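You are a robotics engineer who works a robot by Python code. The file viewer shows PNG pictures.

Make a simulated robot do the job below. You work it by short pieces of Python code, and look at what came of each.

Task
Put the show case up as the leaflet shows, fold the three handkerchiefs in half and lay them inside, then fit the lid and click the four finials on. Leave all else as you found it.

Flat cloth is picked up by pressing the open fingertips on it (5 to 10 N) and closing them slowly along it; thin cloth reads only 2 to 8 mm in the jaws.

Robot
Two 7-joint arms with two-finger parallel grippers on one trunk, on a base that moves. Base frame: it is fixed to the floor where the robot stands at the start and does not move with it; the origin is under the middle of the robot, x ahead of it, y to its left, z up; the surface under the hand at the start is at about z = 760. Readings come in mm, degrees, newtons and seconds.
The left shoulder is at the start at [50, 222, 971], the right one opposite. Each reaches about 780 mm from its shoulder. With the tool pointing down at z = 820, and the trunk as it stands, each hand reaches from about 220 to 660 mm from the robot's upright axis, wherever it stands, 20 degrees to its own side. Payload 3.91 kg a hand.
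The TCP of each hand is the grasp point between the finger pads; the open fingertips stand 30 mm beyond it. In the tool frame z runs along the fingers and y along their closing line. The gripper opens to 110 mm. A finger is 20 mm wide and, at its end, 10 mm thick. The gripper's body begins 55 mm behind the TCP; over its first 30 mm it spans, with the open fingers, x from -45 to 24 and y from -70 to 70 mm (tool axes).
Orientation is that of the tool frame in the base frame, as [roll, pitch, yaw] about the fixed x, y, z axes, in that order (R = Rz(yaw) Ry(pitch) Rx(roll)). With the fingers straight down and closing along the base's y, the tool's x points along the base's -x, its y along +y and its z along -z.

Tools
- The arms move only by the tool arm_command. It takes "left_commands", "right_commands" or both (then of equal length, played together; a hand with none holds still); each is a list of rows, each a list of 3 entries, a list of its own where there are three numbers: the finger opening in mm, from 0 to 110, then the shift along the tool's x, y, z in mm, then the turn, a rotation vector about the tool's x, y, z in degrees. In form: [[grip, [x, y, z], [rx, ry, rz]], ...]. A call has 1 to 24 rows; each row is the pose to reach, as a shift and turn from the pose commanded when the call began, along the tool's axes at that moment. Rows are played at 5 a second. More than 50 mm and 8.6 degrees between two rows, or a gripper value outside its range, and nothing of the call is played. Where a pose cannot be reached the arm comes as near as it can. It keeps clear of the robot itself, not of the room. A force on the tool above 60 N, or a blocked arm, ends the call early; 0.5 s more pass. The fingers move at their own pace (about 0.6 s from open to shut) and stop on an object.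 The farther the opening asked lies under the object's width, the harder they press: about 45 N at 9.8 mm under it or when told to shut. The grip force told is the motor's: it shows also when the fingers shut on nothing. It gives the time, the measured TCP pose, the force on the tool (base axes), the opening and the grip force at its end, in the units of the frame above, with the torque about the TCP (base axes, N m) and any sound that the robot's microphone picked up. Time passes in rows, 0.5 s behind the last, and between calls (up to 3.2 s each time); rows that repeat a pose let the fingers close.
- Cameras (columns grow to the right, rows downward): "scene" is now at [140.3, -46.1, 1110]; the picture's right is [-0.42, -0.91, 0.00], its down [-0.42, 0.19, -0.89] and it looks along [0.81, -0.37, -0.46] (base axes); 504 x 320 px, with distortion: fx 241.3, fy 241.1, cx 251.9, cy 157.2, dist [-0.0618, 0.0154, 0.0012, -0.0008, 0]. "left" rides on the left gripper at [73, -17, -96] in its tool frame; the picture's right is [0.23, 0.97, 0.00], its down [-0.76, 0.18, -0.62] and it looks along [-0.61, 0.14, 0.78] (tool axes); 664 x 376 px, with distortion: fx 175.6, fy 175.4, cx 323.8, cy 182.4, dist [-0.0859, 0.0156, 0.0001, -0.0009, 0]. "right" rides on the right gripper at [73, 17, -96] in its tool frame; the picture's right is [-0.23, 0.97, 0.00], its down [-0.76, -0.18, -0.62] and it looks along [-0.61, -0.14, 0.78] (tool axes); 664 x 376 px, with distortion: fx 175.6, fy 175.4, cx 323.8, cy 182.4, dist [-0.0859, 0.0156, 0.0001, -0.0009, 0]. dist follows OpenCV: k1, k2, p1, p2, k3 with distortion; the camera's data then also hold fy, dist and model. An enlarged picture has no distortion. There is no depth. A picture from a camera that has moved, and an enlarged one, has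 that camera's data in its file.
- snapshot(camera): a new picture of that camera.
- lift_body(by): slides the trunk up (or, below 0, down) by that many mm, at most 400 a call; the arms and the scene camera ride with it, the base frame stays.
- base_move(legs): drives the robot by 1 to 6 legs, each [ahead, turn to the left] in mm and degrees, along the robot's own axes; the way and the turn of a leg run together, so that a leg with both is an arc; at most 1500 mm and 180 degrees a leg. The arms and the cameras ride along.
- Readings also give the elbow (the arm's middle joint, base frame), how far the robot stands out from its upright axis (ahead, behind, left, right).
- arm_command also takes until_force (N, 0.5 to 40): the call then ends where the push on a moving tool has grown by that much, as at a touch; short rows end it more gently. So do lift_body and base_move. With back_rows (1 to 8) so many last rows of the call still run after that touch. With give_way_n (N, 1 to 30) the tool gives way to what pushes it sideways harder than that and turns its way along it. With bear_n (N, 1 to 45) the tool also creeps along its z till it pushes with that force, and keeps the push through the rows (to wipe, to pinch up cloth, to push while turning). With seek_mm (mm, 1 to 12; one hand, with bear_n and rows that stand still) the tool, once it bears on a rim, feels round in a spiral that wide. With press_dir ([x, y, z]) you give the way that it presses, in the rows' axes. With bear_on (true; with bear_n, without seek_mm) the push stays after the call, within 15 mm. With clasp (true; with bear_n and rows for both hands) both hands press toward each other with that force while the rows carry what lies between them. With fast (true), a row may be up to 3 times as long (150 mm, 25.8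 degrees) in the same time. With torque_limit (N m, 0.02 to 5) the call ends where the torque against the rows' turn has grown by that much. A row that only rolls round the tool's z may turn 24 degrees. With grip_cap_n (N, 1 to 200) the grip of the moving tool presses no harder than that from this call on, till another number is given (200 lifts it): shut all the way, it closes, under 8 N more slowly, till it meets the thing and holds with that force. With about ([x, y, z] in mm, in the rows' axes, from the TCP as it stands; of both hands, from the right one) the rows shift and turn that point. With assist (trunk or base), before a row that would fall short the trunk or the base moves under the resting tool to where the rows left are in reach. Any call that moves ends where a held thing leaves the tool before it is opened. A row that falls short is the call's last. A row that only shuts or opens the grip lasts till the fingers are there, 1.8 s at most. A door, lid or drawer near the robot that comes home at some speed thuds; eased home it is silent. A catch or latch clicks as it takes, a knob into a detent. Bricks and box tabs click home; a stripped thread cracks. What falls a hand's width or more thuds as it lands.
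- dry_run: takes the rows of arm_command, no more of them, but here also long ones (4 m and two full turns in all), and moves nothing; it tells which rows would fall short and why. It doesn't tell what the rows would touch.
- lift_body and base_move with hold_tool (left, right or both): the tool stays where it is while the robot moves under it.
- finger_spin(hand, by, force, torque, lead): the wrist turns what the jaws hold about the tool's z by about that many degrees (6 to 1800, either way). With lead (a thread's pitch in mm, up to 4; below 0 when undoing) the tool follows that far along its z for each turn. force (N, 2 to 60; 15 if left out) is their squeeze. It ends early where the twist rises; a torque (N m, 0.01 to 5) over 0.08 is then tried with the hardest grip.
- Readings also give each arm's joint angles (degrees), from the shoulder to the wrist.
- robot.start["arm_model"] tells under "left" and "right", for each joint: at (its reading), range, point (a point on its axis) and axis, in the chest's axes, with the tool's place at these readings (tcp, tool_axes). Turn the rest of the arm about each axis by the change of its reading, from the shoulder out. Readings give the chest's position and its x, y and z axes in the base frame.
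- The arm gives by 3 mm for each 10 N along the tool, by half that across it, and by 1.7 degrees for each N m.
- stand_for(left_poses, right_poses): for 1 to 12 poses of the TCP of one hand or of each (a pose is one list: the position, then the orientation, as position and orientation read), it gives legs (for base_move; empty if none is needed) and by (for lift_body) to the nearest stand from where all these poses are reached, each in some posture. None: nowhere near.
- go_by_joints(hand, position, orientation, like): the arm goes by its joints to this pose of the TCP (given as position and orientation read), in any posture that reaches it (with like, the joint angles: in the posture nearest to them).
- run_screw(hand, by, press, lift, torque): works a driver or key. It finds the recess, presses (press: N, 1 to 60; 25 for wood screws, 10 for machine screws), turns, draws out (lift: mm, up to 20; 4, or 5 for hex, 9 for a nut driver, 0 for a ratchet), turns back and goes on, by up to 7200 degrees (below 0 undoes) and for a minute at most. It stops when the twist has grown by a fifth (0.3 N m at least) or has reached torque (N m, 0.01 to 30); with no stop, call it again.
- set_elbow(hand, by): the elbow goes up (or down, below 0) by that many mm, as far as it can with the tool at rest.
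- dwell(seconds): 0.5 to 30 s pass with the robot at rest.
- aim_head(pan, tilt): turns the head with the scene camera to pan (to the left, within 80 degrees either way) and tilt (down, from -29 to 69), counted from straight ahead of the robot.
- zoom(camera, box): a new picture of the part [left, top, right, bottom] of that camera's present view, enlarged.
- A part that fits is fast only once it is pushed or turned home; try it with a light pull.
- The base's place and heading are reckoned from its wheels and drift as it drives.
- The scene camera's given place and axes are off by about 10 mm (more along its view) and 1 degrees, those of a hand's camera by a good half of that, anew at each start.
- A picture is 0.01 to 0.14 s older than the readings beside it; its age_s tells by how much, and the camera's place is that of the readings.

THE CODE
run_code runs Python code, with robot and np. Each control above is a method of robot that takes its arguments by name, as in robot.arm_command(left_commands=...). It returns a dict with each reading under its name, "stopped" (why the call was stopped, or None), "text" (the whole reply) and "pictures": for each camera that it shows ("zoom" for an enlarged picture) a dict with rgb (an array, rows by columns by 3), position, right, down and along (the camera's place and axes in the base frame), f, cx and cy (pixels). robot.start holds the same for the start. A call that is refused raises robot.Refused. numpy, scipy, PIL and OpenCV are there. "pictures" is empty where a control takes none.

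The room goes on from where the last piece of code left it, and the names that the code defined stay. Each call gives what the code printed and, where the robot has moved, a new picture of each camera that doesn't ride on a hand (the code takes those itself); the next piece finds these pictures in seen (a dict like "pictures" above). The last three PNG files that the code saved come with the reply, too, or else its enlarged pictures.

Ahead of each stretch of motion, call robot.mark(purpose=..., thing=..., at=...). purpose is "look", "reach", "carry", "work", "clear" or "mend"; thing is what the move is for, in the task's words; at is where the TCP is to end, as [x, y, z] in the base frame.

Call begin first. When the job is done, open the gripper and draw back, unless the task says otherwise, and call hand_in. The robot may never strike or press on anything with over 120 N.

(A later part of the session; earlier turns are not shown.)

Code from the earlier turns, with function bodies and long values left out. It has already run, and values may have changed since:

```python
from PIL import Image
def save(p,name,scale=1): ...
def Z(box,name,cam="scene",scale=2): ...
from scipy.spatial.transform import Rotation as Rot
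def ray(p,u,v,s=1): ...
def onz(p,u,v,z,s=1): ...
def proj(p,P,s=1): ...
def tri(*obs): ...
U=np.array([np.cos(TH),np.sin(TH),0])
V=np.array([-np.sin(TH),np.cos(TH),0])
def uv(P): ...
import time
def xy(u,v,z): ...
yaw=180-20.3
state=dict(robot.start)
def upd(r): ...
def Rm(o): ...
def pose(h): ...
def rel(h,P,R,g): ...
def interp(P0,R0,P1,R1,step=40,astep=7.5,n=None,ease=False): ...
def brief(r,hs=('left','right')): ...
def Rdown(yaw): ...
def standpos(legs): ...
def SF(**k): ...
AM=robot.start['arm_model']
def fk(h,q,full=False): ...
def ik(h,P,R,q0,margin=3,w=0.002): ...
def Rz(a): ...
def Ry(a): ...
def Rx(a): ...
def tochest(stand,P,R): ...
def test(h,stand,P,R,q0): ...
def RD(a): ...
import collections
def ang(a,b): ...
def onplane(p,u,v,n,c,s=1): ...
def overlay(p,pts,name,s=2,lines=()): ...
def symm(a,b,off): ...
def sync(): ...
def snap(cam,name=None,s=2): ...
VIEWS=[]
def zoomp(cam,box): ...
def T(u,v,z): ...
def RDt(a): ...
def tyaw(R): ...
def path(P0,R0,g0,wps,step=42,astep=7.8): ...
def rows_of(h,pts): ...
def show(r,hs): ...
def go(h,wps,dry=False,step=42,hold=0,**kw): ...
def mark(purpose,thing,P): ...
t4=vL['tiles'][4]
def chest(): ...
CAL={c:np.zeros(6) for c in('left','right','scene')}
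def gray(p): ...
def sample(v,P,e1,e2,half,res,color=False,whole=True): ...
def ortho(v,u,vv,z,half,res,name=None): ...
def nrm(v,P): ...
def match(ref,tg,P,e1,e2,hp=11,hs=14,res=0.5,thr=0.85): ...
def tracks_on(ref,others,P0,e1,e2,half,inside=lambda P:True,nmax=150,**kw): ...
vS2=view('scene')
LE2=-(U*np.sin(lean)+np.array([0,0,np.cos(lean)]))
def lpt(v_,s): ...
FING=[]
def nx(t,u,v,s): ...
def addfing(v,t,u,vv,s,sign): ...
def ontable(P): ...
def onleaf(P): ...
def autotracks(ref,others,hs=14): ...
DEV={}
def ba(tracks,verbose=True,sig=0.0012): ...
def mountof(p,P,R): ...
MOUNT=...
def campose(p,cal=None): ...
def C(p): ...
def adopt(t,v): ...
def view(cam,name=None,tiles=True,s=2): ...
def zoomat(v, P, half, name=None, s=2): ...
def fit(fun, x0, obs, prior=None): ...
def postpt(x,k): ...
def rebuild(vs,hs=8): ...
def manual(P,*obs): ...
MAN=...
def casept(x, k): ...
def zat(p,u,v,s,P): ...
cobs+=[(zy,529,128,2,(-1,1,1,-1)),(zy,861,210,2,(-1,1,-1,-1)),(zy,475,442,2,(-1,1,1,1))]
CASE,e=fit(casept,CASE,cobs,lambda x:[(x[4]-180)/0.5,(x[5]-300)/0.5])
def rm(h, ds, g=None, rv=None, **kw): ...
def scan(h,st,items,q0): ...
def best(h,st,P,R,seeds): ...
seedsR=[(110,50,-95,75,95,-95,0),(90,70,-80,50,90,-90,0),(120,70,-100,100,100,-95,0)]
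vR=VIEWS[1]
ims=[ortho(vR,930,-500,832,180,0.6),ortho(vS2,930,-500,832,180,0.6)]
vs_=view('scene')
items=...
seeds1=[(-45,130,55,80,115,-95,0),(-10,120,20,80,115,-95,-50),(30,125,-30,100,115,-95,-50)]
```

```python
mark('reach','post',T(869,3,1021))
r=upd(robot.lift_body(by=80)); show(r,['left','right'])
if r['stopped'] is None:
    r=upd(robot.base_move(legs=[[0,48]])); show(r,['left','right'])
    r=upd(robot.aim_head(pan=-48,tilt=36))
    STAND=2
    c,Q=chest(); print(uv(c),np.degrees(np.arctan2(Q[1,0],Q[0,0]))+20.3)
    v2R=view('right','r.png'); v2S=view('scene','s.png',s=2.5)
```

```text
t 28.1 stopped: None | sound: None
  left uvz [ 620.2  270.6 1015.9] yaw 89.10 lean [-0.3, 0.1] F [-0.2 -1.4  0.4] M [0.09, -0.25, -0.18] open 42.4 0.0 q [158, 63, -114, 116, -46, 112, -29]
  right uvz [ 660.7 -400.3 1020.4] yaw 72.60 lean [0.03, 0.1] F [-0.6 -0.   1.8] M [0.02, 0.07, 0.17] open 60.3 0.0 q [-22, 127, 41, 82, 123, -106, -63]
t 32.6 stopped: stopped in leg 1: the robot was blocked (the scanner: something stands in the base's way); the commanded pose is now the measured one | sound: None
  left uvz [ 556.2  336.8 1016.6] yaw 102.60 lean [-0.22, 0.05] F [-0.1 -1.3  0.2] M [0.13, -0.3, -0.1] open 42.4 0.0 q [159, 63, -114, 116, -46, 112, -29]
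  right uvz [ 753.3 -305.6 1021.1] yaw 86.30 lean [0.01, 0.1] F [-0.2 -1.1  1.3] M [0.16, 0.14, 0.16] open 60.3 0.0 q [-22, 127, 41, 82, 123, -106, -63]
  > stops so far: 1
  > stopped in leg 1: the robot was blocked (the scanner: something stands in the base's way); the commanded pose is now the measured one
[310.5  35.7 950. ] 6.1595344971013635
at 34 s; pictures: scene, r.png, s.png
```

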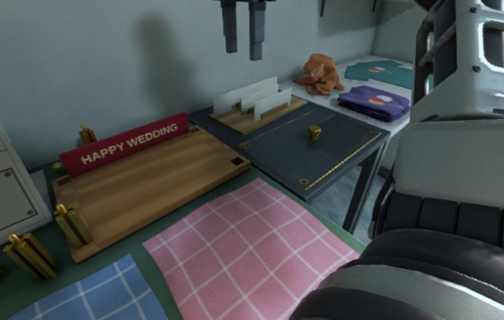

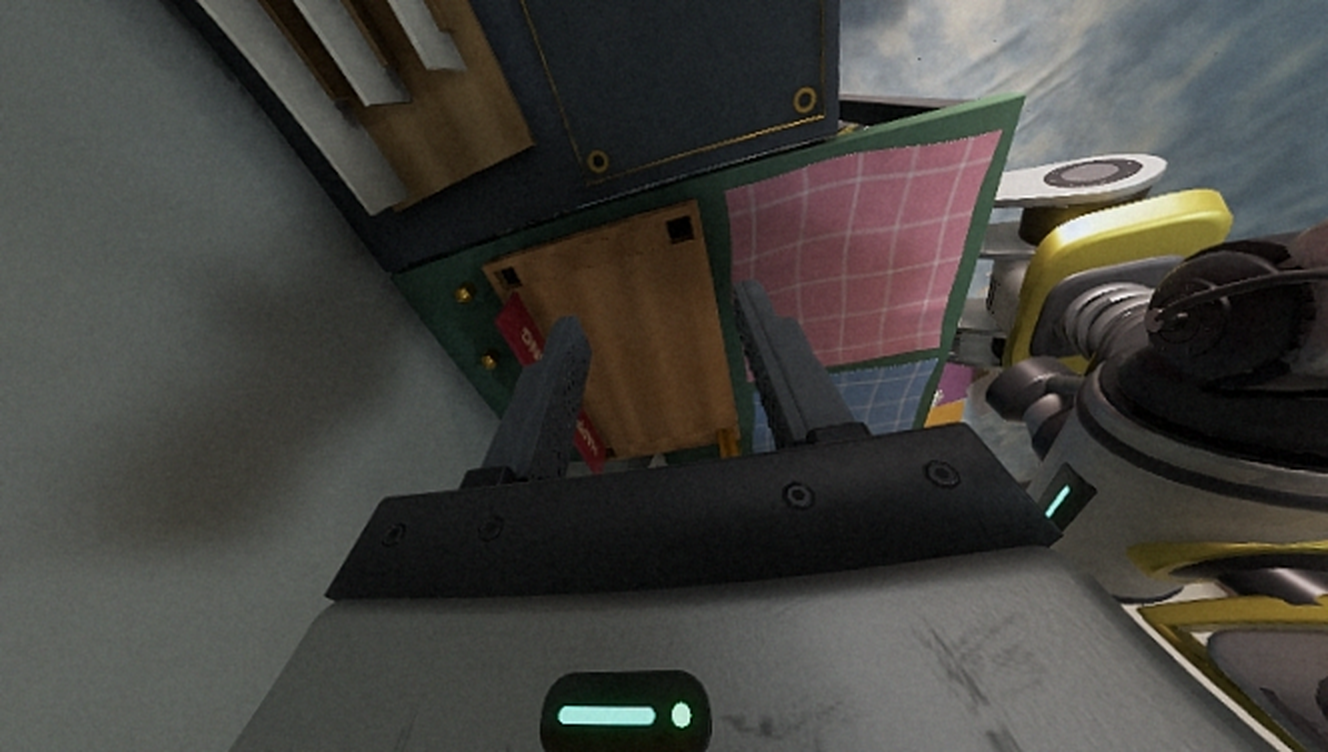

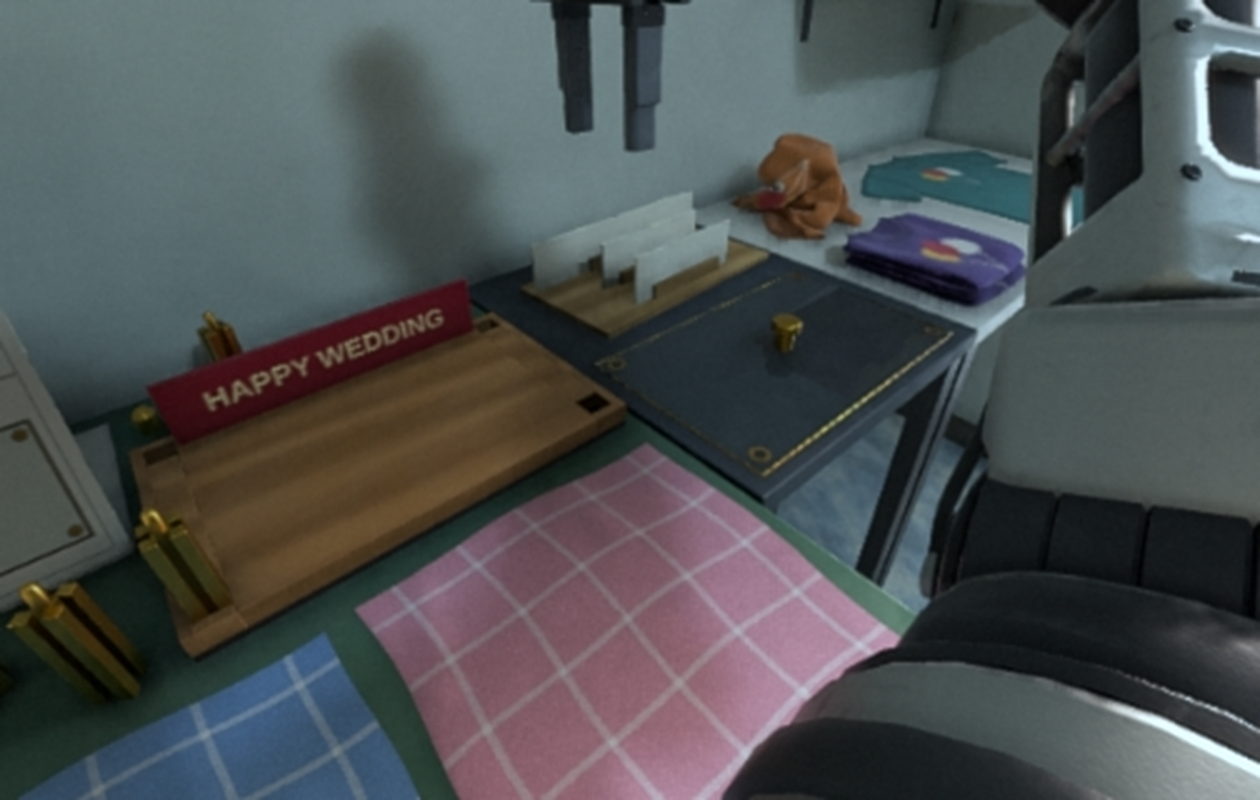

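```python
for u,v_,z in ((1000,-40,830),(930,-300,900),(900,0,900)):
    print(robot.stand_for(right_poses=[list(T(u,v_,z))+[180,0,yaw]])['text'].replace('\n',' '))
items=[('B',(740,88,828),RD(62)),('Bup',(740,88,900),RD(62)),('FRup',(738,-270,880),RD(89)),('FR',(738,-270,837),RD(89)),
       ('A',(790,150,828),RD(95)),('Aup',(790,150,900),RD(95)),('BLup',(924,27,925),RD(89)),('BL',(924,27,837),RD(89)),('Dup',(1015,-45,920),RD(25)),('D',(1015,-45,828),RD(25)),('BRup',(919,-273,925),RD(89)),
       ('long',(973,-470,835),Rx(-30)@RD(93)),('longup',(973,-465,865),Rx(-30)@RD(93)),('longup2',(973,-400,910),Rx(-30)@RD(93)),('s1',(922,-505,835),Rx(-20)@RD(93)),('s1up',(922,-500,870),Rx(-20)@RD(93)),('s2',(869,-505,835),Rx(-10)@RD(93)),('frontup',(741,-90,925),Rx(-30)@RD(89)),('lid',(715,-470,800),RD(0)),('lid',(715,-470,800),RD(60)),('lidup',(831,-121,920),RD(0)),('F2',(990,40,790),RD(20))]
for st in ((310,36,36,871),(310,36,42,871)):
    print(st)
    for n,P,R in items:
        b=best('right',st,P,R,seeds1); print('  ',n,None if b is None else (round(b[0]),np.round(b[1]).astype(int).tolist()))
```

```text
legs: [[0.0, 60.0]] by: -100.0
legs: [[0.0, 30.0]] by: -100.0
legs: [[0.0, 60.0]] by: -100.0
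(310, 36, 36, 871)
   B (15, [-41, 132, 59, 112, 121, -87, 28])
   Bup (12, [-35, 135, 62, 103, 128, -96, 25])
   FRup (12, [56, 135, -39, 112, 122, -103, -61])
   FR (15, [63, 132, -48, 117, 116, -100, -59])
   A (5, [-53, 142, 66, 93, 118, -89, -11])
   Aup (3, [-49, 144, 71, 84, 121, -100, -13])
   BLup (8, [-42, 139, 51, 61, 122, -104, -42])
   BL (14, [-45, 133, 46, 74, 120, -91, -37])
   Dup None
   D (10, [-54, 137, 38, 44, 125, -93, 1])
   BRup (15, [-1, 129, -11, 61, 129, -100, -82])
   long (30, [-26, 116, -5, 34, 101, -85, -106])
   longup (27, [-28, 119, -5, 29, 104, -87, -110])
   longup2 (21, [-23, 126, -5, 39, 105, -94, -102])
   s1 (30, [-2, 115, -29, 38, 110, -85, -114])
   s1up (26, [-8, 118, -25, 32, 114, -89, -117])
   s2 (27, [20, 120, -48, 49, 118, -87, -115])
   frontup (5, [0, 142, 18, 112, 130, -110, -27])
   lid (8, [74, 139, -69, 90, 102, -100, -10])
   lid (8, [73, 139, -69, 90, 103, -99, -70])
   lidup (17, [7, 129, 5, 95, 130, -98, 43])
   F2 (6, [-59, 141, 45, 53, 123, -87, 19])
(310, 36, 42, 871)
   B (23, [-32, 124, 50, 117, 122, -88, 30])
   Bup (18, [-24, 129, 52, 108, 130, -96, 26])
   FRup (6, [64, 141, -45, 113, 120, -106, -63])
   FR (8, [72, 139, -54, 118, 114, -104, -61])
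   A (13, [-45, 134, 58, 99, 119, -88, -9])
   Aup (9, [-40, 138, 61, 90, 125, -97, -12])
   BLup (14, [-30, 133, 37, 68, 125, -101, -41])
   BL (21, [-33, 126, 34, 81, 120, -90, -36])
   Dup (9, [-44, 138, 31, 32, 127, -105, -5])
   D (19, [-43, 128, 29, 53, 124, -91, 4])
   BRup (15, [13, 129, -24, 63, 128, -100, -83])
   long (32, [-5, 114, -29, 37, 103, -83, -107])
   longup (29, [-9, 116, -25, 33, 104, -86, -110])
   longup2 (23, [-7, 124, -23, 43, 105, -92, -102])
   s1 (30, [15, 117, -49, 38, 112, -84, -116])
   s1up (27, [8, 119, -45, 33, 117, -88, -120])
   s2 (24, [32, 123, -62, 48, 118, -87, -118])
   frontup (4, [10, 140, 8, 116, 130, -111, -27])
   lid (2, [80, 145, -70, 88, 98, -104, -13])
   lid (2, [80, 145, -71, 88, 98, -104, -73])
   lidup (15, [22, 129, -9, 99, 128, -100, 43])
   F2 (15, [-50, 132, 36, 61, 123, -85, 22])
at 34 s; pictures: scene
```

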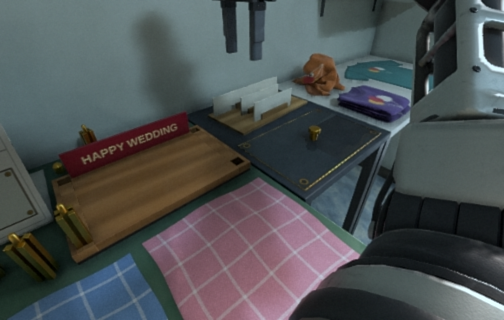

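```python
mark('mend','post',T(869,3,942))
r=upd(robot.lift_body(by=-79)); show(r,['right'])
if r['stopped'] is None:
    mark('reach','post',T(869,3,942))
    r=upd(robot.base_move(legs=[[0,34.5]])); show(r,['left','right'])
    STAND=3
    c,Q=chest(); print(uv(c),np.degrees(np.arctan2(Q[1,0],Q[0,0]))+20.3)
    v3R=view('right','r.png'); v3S=view('scene','s.png',s=2.5)
```

```text
t 35.7 stopped: None | sound: None
  right uvz [ 753.4 -305.5  942.7] yaw 86.30 lean [0.01, 0.1] F [-0.8  0.2  0.5] M [0.04, -0.09, 0.14] open 60.3 0.1 q [-23, 127, 42, 82, 123, -106, -63]
  > stops so far: 1
t 37.8 stopped: None | sound: None
  left uvz [347.6 422.6 937.7] yaw 136.40 lean [-0.21, -0.08] F [-0.1 -0.4 -0.3] M [0.15, -0.2, 0.07] open 42.4 0.0 q [158, 63, -114, 116, -46, 112, -29]
  right uvz [868.2  -2.5 942.2] yaw 120.00 lean [-0.05, 0.09] F [-0.3  1.  -0.1] M [-0.18, -0.0, 0.12] open 60.3 0.1 q [-23, 127, 42, 82, 123, -106, -63]
  > stops so far: 1
[310.5  35.8 871.3] 39.896398801845464
at 38 s; pictures: scene, r.png, s.png
```

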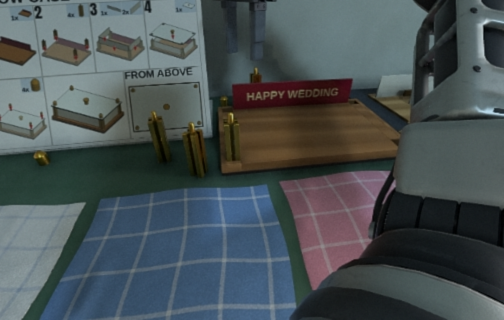

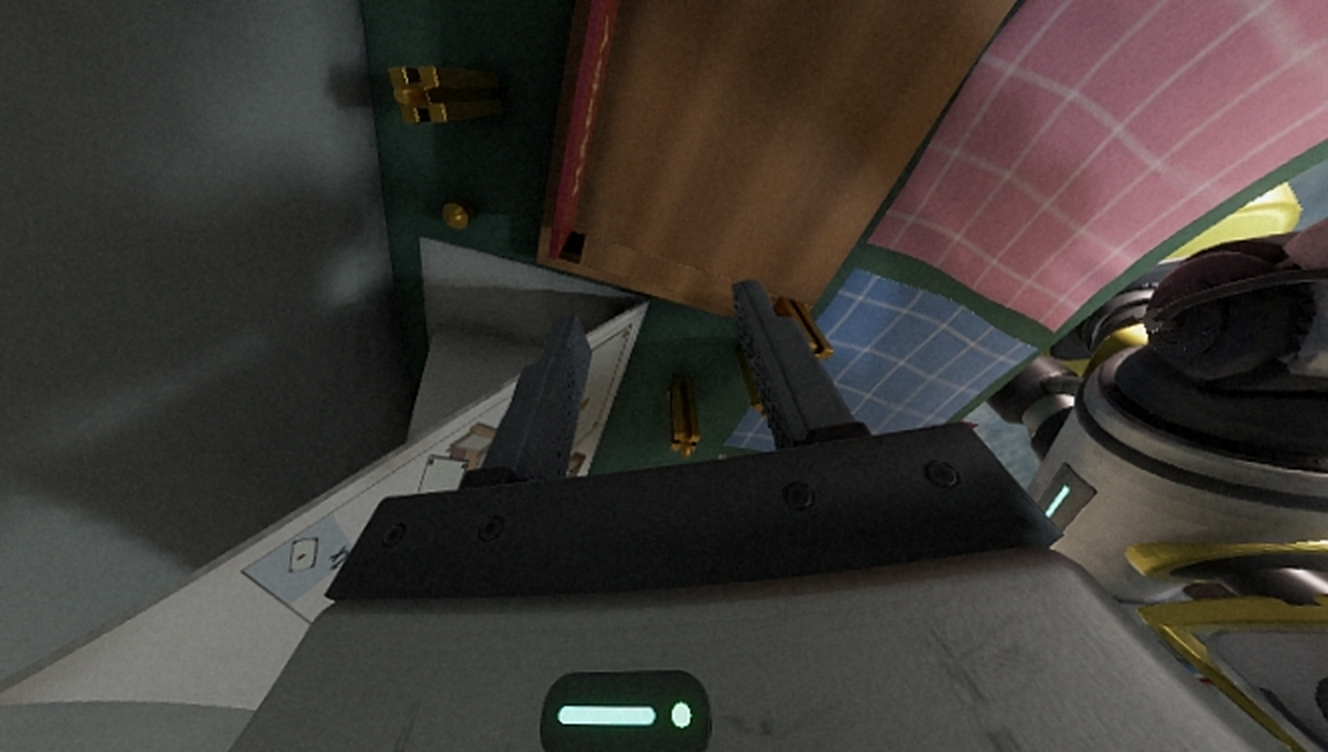

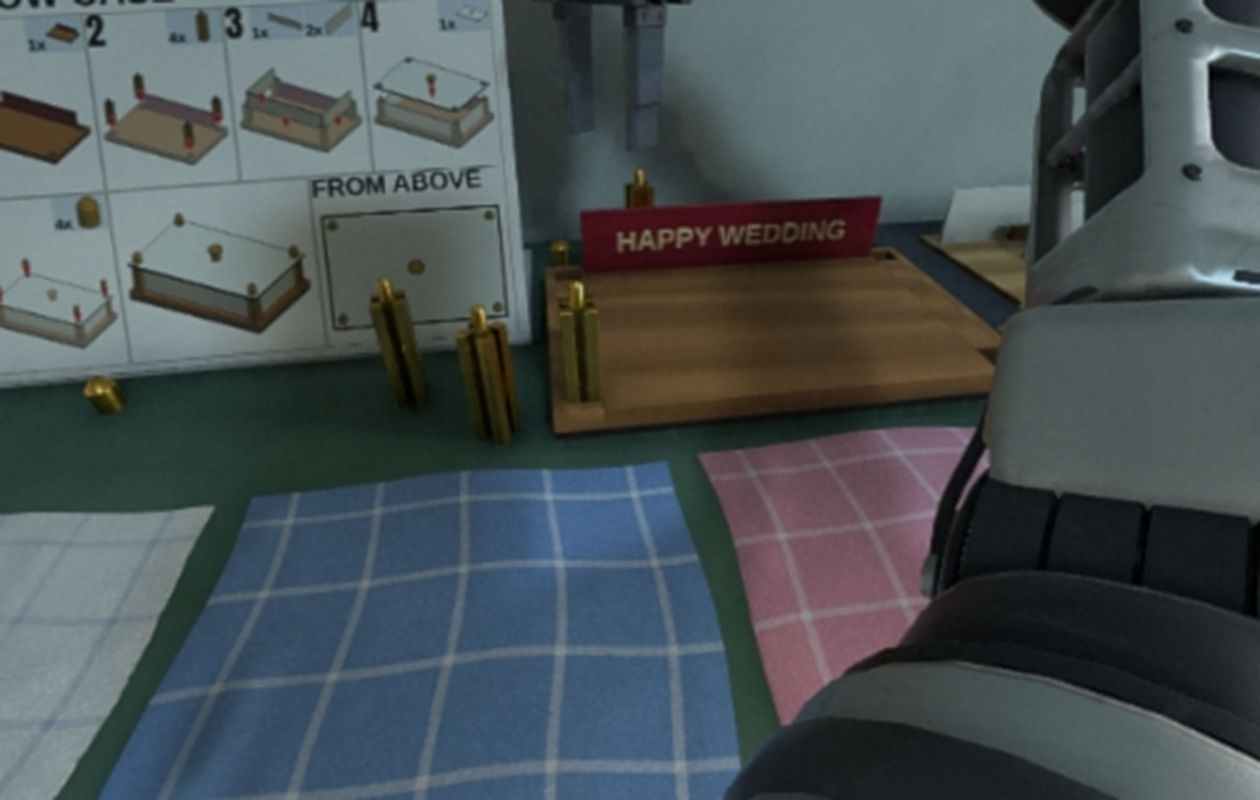

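```python
G=collections.defaultdict(lambda:np.zeros(3)); PIV=T(800,-100,0)
def Gapply(g,P,R):
    Q=Rz(np.degrees(g[2])); return Q@(P-PIV)+PIV+np.array([g[0],g[1],0]),Q@R
def rawpose(h): return np.array(state[h+'_position'],float),Rm(state[h+'_orientation'])
def pose(h): return Gapply(G[STAND],*rawpose(h))
def snap(cam,name=None,s=2):
    p=dict(robot.snapshot(camera=cam)['pictures'][cam]); p['cam']=cam; p['stand']=STAND
    if cam!='scene': p['tool']=rawpose(cam)
    if name: save(p,name,s)
    return p
_campose=campose
def campose(p,cal=None,g=None):
    return Gapply(G[p['stand']] if g is None else g,*_campose(p,cal))
def toolof(v): return Gapply(G[v['stand']],*v['tool'])
FOFF=np.zeros(3)
def ba(tracks,verbose=True,sig=0.0008,iters=3):
    ids=sorted({o[0] for t in tracks for o in t['obs']}); idx={i:k for k,i in enumerate(ids)}
    sts=sorted({VIEWS[i]['stand'] for i in ids}-{1}); ns=len(sts); o0=21+3*ns
    ti=np.array([k for k,t in enumerate(tracks) for o in t['obs']]); vi=np.array([idx[o[0]] for t in tracks for o in t['obs']])
    B=np.array([[*o[1],1] for t in tracks for o in t['obs']]); B/=np.linalg.norm(B,axis=1)[:,None]
    cams=['left','right','scene']; P0=np.array([t['P'] for t in tracks])
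    def solve(x):
        O=[];Rs=[]
        for k,i in enumerate(ids):
            v=VIEWS[i]; c=cams.index(v['cam']); g=np.zeros(3) if v['stand']==1 else x[21+3*sts.index(v['stand']):][:3]
            o,R=campose(v,x[6*c:6*c+6],g); d=x[o0+6*k:o0+6+6*k]
            O.append(o+d[3:]); Rs.append(Rot.from_rotvec(d[:3]).as_matrix()@R)
        O=np.array(O)[vi]; D=np.einsum('nij,nj->ni',np.array(Rs)[vi],B)
        M=np.eye(3)[None]-D[:,:,None]*D[:,None,:]; w=1/np.sum((P0[ti]-O)**2,1)
        A=np.zeros((len(tracks),3,3)); b=np.zeros((len(tracks),3))
        np.add.at(A,ti,M*w[:,None,None]); np.add.at(b,ti,np.einsum('nij,nj->ni',M,O)*w[:,None])
        A+=np.eye(3)*1e-8; b+=P0*1e-8
        X=np.linalg.solve(A,b[...,None])[...,0]; r=X[ti]-O
        return X,np.cross(r/np.linalg.norm(r,axis=1)[:,None],D)
    def fres(x):
        out=[]
        for i,n,sg,op in FING:
            cam=VIEWS[i]['cam']; c=cams.index(cam); m,R=MOUNT[cam]; cal=x[6*c:6*c+6]
            q=(np.array([10+x[18],sg*(op/2+x[19]),30+x[20]])-m-R@cal[3:])@(R@Rot.from_rotvec(cal[:3]).as_matrix()); out+=list((q[:2]/q[2]-n)/0.0015)
        return out
    ps=np.r_[[0.01]*3,6,6,12,[0.01]*3,6,6,12,[0.018]*3,10,10,25,0.7,1.0,0.5,np.tile([10,10,0.02],ns),np.tile([0.0012]*3+[0.4]*3,len(ids))]
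    W=np.ones(len(ti))
    def f(y):
        x=y*ps; X,e=solve(x); return np.r_[(e*W[:,None]).ravel()/sig,fres(x),y]
    y=np.r_[CAL['left'],CAL['right'],CAL['scene'],FOFF,np.concatenate([G[s] for s in sts]+[np.zeros(0)]),np.concatenate([DEV.get(i,np.zeros(6)) for i in ids])]/ps
    for it in range(iters*2+1):
        X,e=solve(y*ps); en=np.linalg.norm(e,axis=1); mx=np.zeros(len(tracks)); np.maximum.at(mx,ti,en)
        W=1/np.sqrt(1+(mx[ti]/(max(sig,np.median(mx))*2))**4)
        f0=f(y); J=np.stack([(f(y+1e-4*np.eye(len(y))[j])-f0)/1e-4 for j in range(len(y))],1)
        H=J.T@J; y=y-np.linalg.solve(H,J.T@f0)
    X,e=solve(y*ps); en=np.linalg.norm(e,axis=1); mx=np.zeros(len(tracks)); np.maximum.at(mx,ti,en)
    x=y*ps; sd=np.sqrt(np.diag(np.linalg.inv(H)))*ps
    for c,cam in enumerate(cams):
        CAL[cam]=x[6*c:6*c+6].copy()
        if verbose: print(cam,'rot',np.round(np.degrees(CAL[cam][:3]),2).tolist(),'+-',np.round(np.degrees(sd[6*c:6*c+3]),2).tolist(),'t',CAL[cam][3:],'+-',sd[6*c+3:6*c+6])
    FOFF[:]=x[18:21]
    for k,s in enumerate(sts):
        G[s]=x[21+3*k:24+3*k].copy()
        if verbose: print('stand',s,G[s][:2],round(np.degrees(G[s][2]),2))
    for k,t in enumerate(tracks): t['X']=X[k]; t['err']=mx[k]
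    for k,i in enumerate(ids): DEV[i]=x[o0+6*k:o0+6+6*k]
    if verbose: print('n',len(tracks),'median err mrad %.2f'%(np.median(mx)*1e3),'inl',(mx<0.003).mean().round(2),'finger',np.round(x[18:21],2).tolist(),'fres %.1f'%np.abs(fres(x)).max(),'maxdev mm %.2f'%max(np.abs(DEV[i][3:]).max() for i in ids))
zf=zoomat(v3R,pose('right')[0]-[0,0,30],65,'a.png')
zD=zoomat(v3R,T(1015,-45,810),45,'b.png')
print([(v['id'],v['cam'],v['stand'],len(v['tiles'])) for v in VIEWS])
```

```text
[(0, 'left', 1, 12), (1, 'right', 1, 12), (2, 'scene', 1, 9), (3, 'left', 1, 12), (4, 'scene', 1, 9), (5, 'left', 1, 13), (6, 'scene', 1, 4), (7, 'left', 1, 14), (8, 'scene', 1, 2), (9, 'left', 1, 12), (10, 'scene', 1, 10), (11, 'right', 2, 12), (12, 'scene', 2, 9), (13, 'right', 3, 14), (14, 'scene', 3, 9)]
at 38 s; pictures: a.png, b.png
```

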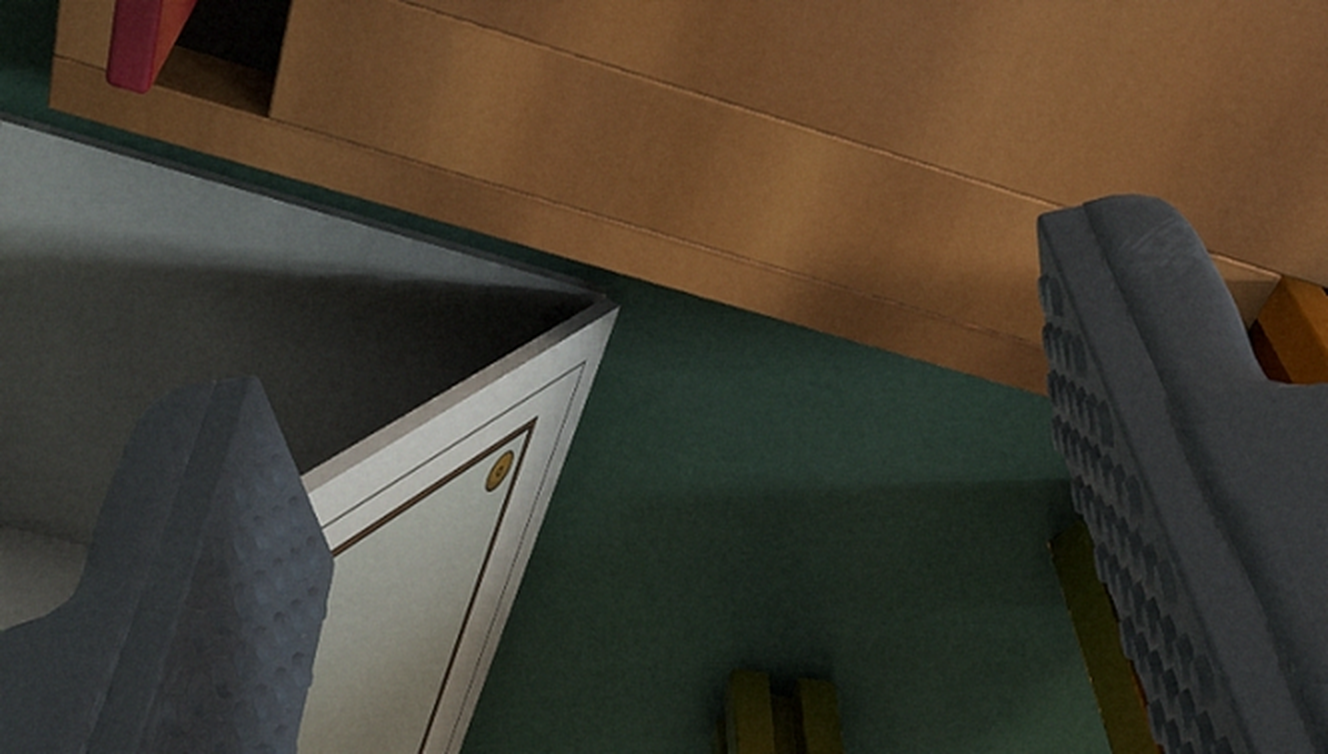

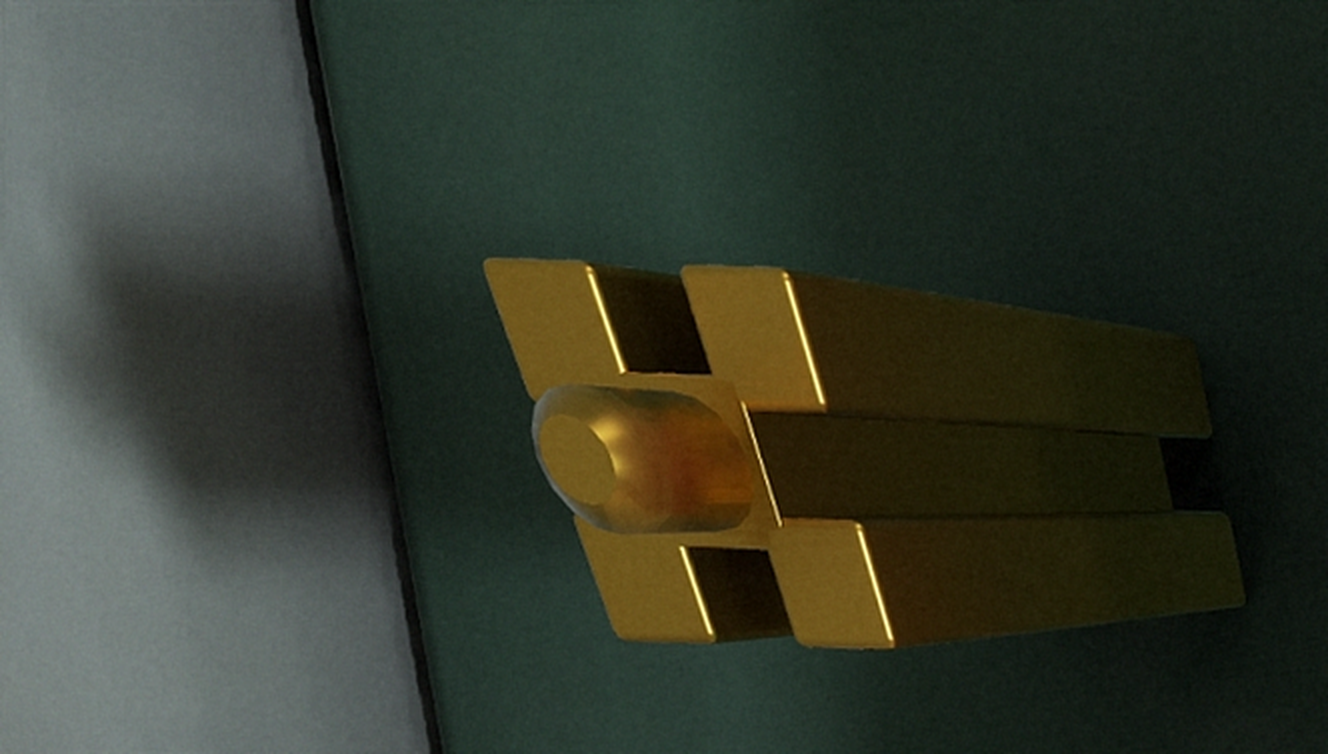

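```python
addfing(v3R,zf,258,374,2,-1); addfing(v3R,zf,1036,215,2,1)
def multitracks(vs,hs=10):
    out=[]
    for k,ref in enumerate(vs[:-1]):
        tr=autotracks(ref,vs[k+1:],hs=hs)
        if out:
            PP=np.array([t['P'] for t in out]); tr=[t for t in tr if np.linalg.norm(PP-t['P'],axis=1).min()>6]
        out+=tr
    return out
t0=time.time()
TR2=multitracks([VIEWS[i] for i in (14,10,13,11,12,7,9,0,3,5,1)],hs=12)
print(collections.Counter(o[0] for t in TR2 for o in t['obs']),time.time()-t0)
ba(TR2+MAN); print(time.time()-t0)
obsD=[(zD,482,258,2,(1,-1,1)),(zD,785,268,2,(-1,-1,1)),(zD,896,650,2,(-1,1,1)),(zD,616,638,2,(1,1,1)),(zD,1198,338,2,(-1,-1,0)),(zD,1246,604,2,(-1,1,0))]
pp=lambda x:[(x[3]-21.8)/0.2,(x[4]-761.3)/0.5,(x[5]-840.3)/0.5]
postD,e=fit(postpt,[1015,-45,10,22,761,840],obsD,pp); print('D',np.round(postD,2).tolist(),e)
print('table back',uv(onz(C(zD),315,0,761.3,2)),uv(onz(C(zD),442,754,761.3,2)),' gap far side',uv(onz(C(zD),296,0,761.3,2)))
print('leaflet corner',uv(onz(C(zf),620,307,763,2)),uv(onz(C(zf),0,115,762,2)),'plate far',uv(onz(C(v3R),420,238,763,2)),'F2',uv(onz(C(v3R),455,215,778,2)))
print('F3,F4',uv(onz(C(v2R),463,294,775,2)),uv(onz(C(v2R),488,361,775,2)))
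t4c=t4
ims=[sample(VIEWS[8] if False else v,T(744,30,900),-V,np.array([0,0,-1.]),150,0.5,True,False) for v in (VIEWS[8],)]
ims.append(sample(v3S,lpt(100,150),-V,LE2,150,0.5,True,False))
Image.fromarray(np.hstack(ims)).save('a.png')
```

```text
Counter({10: 185, 14: 156, 13: 101, 0: 101, 9: 99, 7: 78, 12: 70, 3: 67, 11: 65, 5: 55, 1: 20}) 38.92254614830017
left rot [-0.12, -0.07, -0.18] +- [0.06, 0.06, 0.05] t [ 2.7  3.2 14.7] +- [0.2 0.5 0.6]
right rot [-0.66, -0.42, -0.38] +- [0.07, 0.08, 0.07] t [-2.5 -3.1  1.5] +- [0.3 0.5 0.8]
scene rot [-0.03, 0.06, 0.68] +- [0.08, 0.07, 0.06] t [  2.   -5.5 -29.9] +- [0.6 0.8 0.6]
stand 2 [-0.7 -0.7] -0.07
stand 3 [-2.  -2.5] -0.38
n 350 median err mrad 0.33 inl 0.7 finger [-0.06, 1.09, -0.02] fres 0.8 maxdev mm 0.32
39.560282468795776
D [996.06, -49.89, 14.5, 21.8, 761.28, 840.33] [0.07, 0.27, 0.08, 0.02, 0.31, 0.09]
table back [1068.5  -64.3  761.3] [1070.3   -2.1  761.3]  gap far side [1070.2  -63.8  761.3]
leaflet corner [850.5  65.7 763. ] [956.9  61.7 762. ] plate far [1044.1   61.3  763. ] F2 [1008.3   28.8  778. ]
F3,F4 [ 982.3 -271.2  775. ] [1008.5 -180.6  775. ]
at 38 s; pictures: a.png
```

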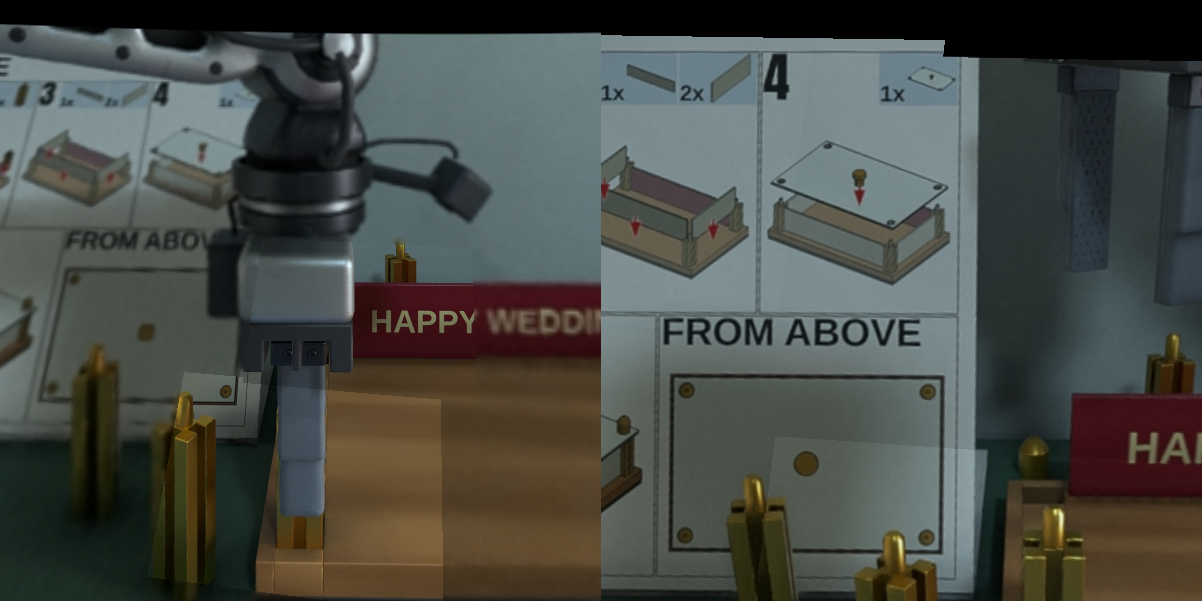

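```python
postB,e=fit(postpt,[740,88,-28,22,761,840],[(t4,372,57,1.5,(-1,-1,1)),(t4,451,100,1.5,(-1,1,1)),(t4,431,168,1.5,(1,1,1)),(t4,355,122,1.5,(1,-1,1))],pp); print('B',np.round(postB,2).tolist(),e)
postA,e=fit(postpt,[790,150,5,22,761,840],[(t4,588,265,1.5,(-1,-1,1)),(t4,656,265,1.5,(-1,1,1)),(t4,665,327,1.5,(1,1,1)),(t4,601,326,1.5,(1,-1,1))],pp); print('A',np.round(postA,2).tolist(),e)
CASE,e=fit(casept,CASE,cobs,lambda x:[(x[4]-180)/0.5,(x[5]-300)/0.5]); print(np.round(CASE,2).tolist(),e)
bu,bv,ba_=postB[:3]
mark('reach','post',T(bu,bv,828))
r=go('right',[(T(bu+15,bv-10,925),RDt(ba_+100),46),(T(bu,bv,900),RDt(ba_+90),44)])
if r:
    v=view('right','r.png'); zz=zoomat(v,T(bu,bv,820),55,'b.png')
```

```text
B [740.69, 87.88, -27.32, 21.8, 761.3, 840.3] [0.69, 0.35, 0.39, 0.7]
A [791.67, 149.9, 5.42, 21.83, 761.3, 840.31] [0.37, 0.31, 0.3, 0.18]
[830.98, -121.86, -1.18, 785.16, 180.04, 300.14, 22.69] [0.46, 0.24, 0.43, 0.32, 0.22, 0.42, 0.2, 0.35, 0.12, 0.09, 0.03, 0.11, 0.27, 0.31, 0.29, 0.18, 0.78, 0.47, 0.32, 0.53, 0.44, 0.26]
t 40.2 stopped: None | sound: None
  right uvz [740.4  88.  899.8] yaw 62.92 lean [0.04, -0.13] F [-1.  -1.   1.1] M [-0.0, -0.08, 0.19] open 43.2 0.0 q [-21, 136, 44, 106, 135, -90, 19]
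  > stops so far: 1
at 40 s; pictures: scene, r.png, b.png
```

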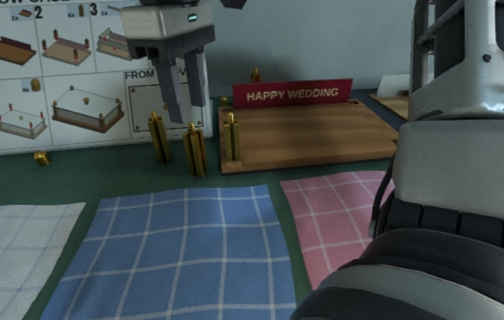

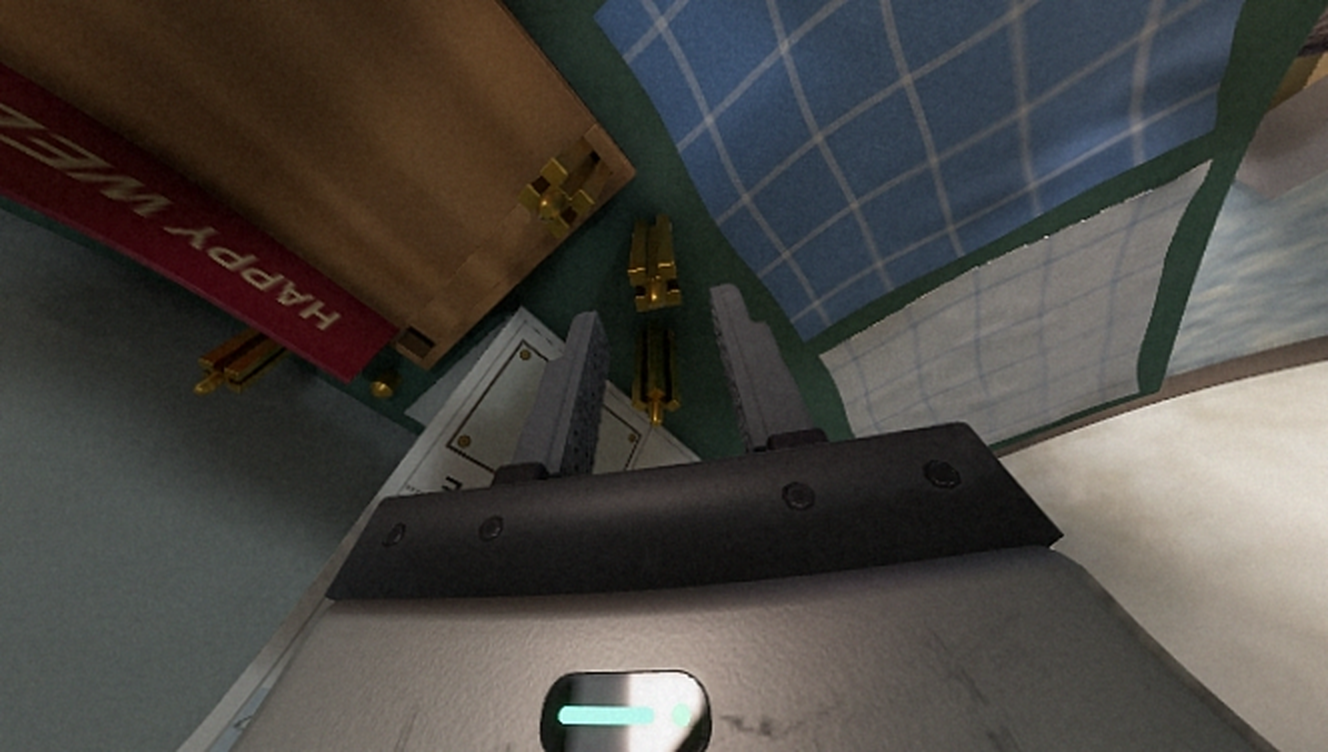

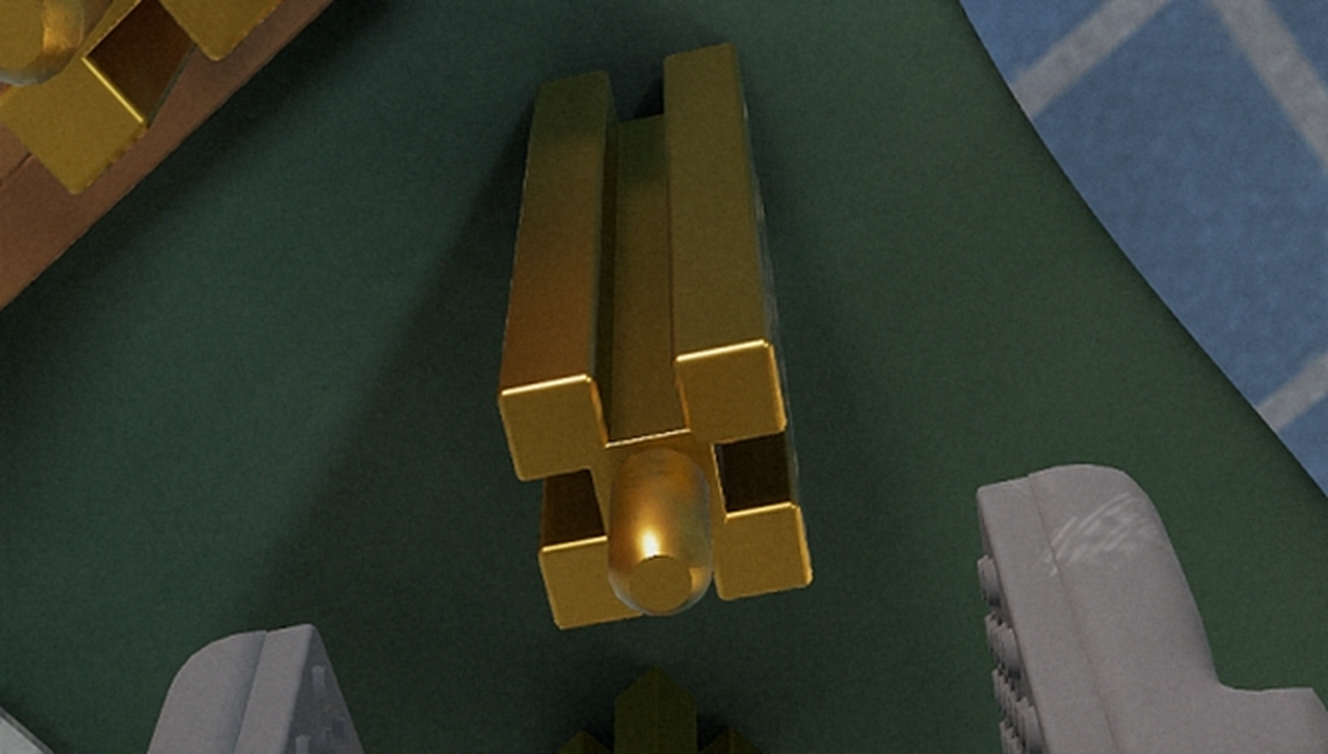

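```python
vB=v
addfing(vB,zz,313,623,2,-1); addfing(vB,zz,976,487,2,1)
def vpose(i):
    o,R=campose(VIEWS[i]); d=DEV.get(i,np.zeros(6)); return o+d[3:],Rot.from_rotvec(d[:3]).as_matrix()@R
def prune(tracks,thr=0.003):
    ps_={i:vpose(i) for i in {o[0] for t in tracks for o in t['obs']}}; out=[]
    for t in tracks:
        obs=list(t['obs'])
        while len(obs)>=2:
            O=np.array([ps_[i][0] for i,n in obs]); D=np.array([ps_[i][1]@np.r_[n,1] for i,n in obs]); D/=np.linalg.norm(D,axis=1)[:,None]
            M=np.eye(3)[None]-D[:,:,None]*D[:,None,:]; X=np.linalg.solve(M.sum(0)+np.eye(3)*1e-6,np.einsum('nij,nj->i',M,O)+t['P']*1e-6)
            r=X-O; e=np.linalg.norm(np.cross(r/np.linalg.norm(r,axis=1)[:,None],D),axis=1)
            if e.max()<thr:
                if np.linalg.norm(X-t['P'])<25: out.append(dict(P=t['P'],obs=obs))
                break
            obs.pop(int(e.argmax()))
    return out
def addview(v,tracks,hs=5):
    n=0
    for t in tracks:
        if 'X' not in t: continue
        ref=VIEWS[t['obs'][0][0]]; P=t['P']
        e2=-U if ontable(P) else LE2
        o,R=vpose(ref['id']); X=t['X']
        o,R=campose(ref); d=R@np.r_[t['obs'][0][1],1]; X=o+d*np.dot(X-o,d)/np.dot(d,d)
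        Q=match(ref,v,X,-V,e2,hs=hs)
        if Q is not None: t['obs'].append((v['id'],nrm(v,Q))); n+=1
    print('matched',n)
TR2=prune(TR2); ba(TR2+MAN,verbose=False,iters=1); addview(vB,TR2); TR2=prune(TR2); ba(TR2+MAN,iters=1)
x,e=fit(postpt,[740,88,62.7,22,761,840],[(zz,499,392,2,(-1,-1,1)),(zz,770,338,2,(-1,1,1)),(zz,814,584,2,(1,1,1)),(zz,557,630,2,(1,-1,1)),(zz,538,84,2,(-1,-1,0)),(zz,734,41,2,(-1,1,0))],pp); print('B',np.round(x,2).tolist(),e); postB=x
print(uv(toolof(vB)[0]))
```

```text
matched 52
left rot [-0.11, -0.08, -0.18] +- [0.05, 0.05, 0.05] t [ 2.7  3.3 14.8] +- [0.2 0.5 0.6]
right rot [-0.63, -0.42, -0.37] +- [0.05, 0.06, 0.06] t [-2.5 -2.9  1.8] +- [0.2 0.5 0.7]
scene rot [-0.04, 0.06, 0.68] +- [0.07, 0.06, 0.06] t [  1.9  -5.4 -30. ] +- [0.5 0.7 0.6]
stand 2 [-0.8 -0.7] -0.07
stand 3 [-1.9 -2.5] -0.39
n 264 median err mrad 0.18 inl 1.0 finger [-0.18, 1.08, -0.01] fres 0.8 maxdev mm 0.34
B [741.1, 87.78, 61.7, 21.79, 761.3, 840.29] [0.19, 0.13, 0.09, 0.13, 0.14, 0.16]
[740.6  87.8 899.3]
at 40 s; pictures: none, as the robot has not moved
```

```python
bu,bv,ba_=postB[:3]
mark('reach','post',T(bu,bv,828))
r=go('right',[(T(bu,bv,860),RDt(ba_),40),(T(bu,bv,828),RDt(ba_),38,18)])
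r=go('right',[(T(bu,bv,828),RDt(ba_),0)],hold=1)
zgrip=pose('right')[0][2]
su,sv,_=uv(casept(CASE,(-1,-1,0,0))); print(su,sv)
mark('carry','post',T(su,sv,837))
if abs(state['right_opening']-21.6)<1:
  r=go('right',[(T(bu,bv,885),RDt(ba_),0,30),(T(bu+3,bv-8,930),RDt(64),0),(T(748,45,947),RDt(68),0),(T(750,-10,945),RDt(72),0),(T(745,-200,900),RDt(85),0),(T(su,sv,885),RDt(88.8),0,36),(T(su,sv,872),RDt(88.8),0,28)])
  if r:
    v=view('right','r.png'); zz=zoomat(v,pose('right')[0]-[0,0,25],95,'b.png'); zy=zoomat(v,T(su,sv,795),45,'c.png')
```

```text
t 41.2 stopped: None | sound: None
  right uvz [740.6  88.2 828.1] yaw 61.51 lean [0.04, -0.14] F [-0.6 -1.4  1.3] M [0.19, 0.18, 0.26] open 39.3 0.0 q [-25, 134, 40, 115, 128, -79, 24]
  > stops so far: 1
t 41.7 stopped: None | sound: None
  right uvz [741.6  87.8 828.1] yaw 61.51 lean [0.19, 0.35] F [-0.8 -0.8  1.9] M [-0.06, 0.11, 0.23] open 21.6 45.1 q [-25, 134, 40, 115, 128, -79, 24]
  > stops so far: 1
737.8858469418707 -270.04003624921717
t 45.2 stopped: None | sound: None
  right uvz [ 739.7 -270.8  871.8] yaw 89.01 lean [-0.61, -0.29] F [-0.4 -0.7  0.1] M [-0.01, 0.06, 0.2] open 21.6 44.5 q [64, 136, -44, 113, 119, -106, -61]
  > stops so far: 1
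at 45 s; pictures: scene, r.png, b.png, c.png
```

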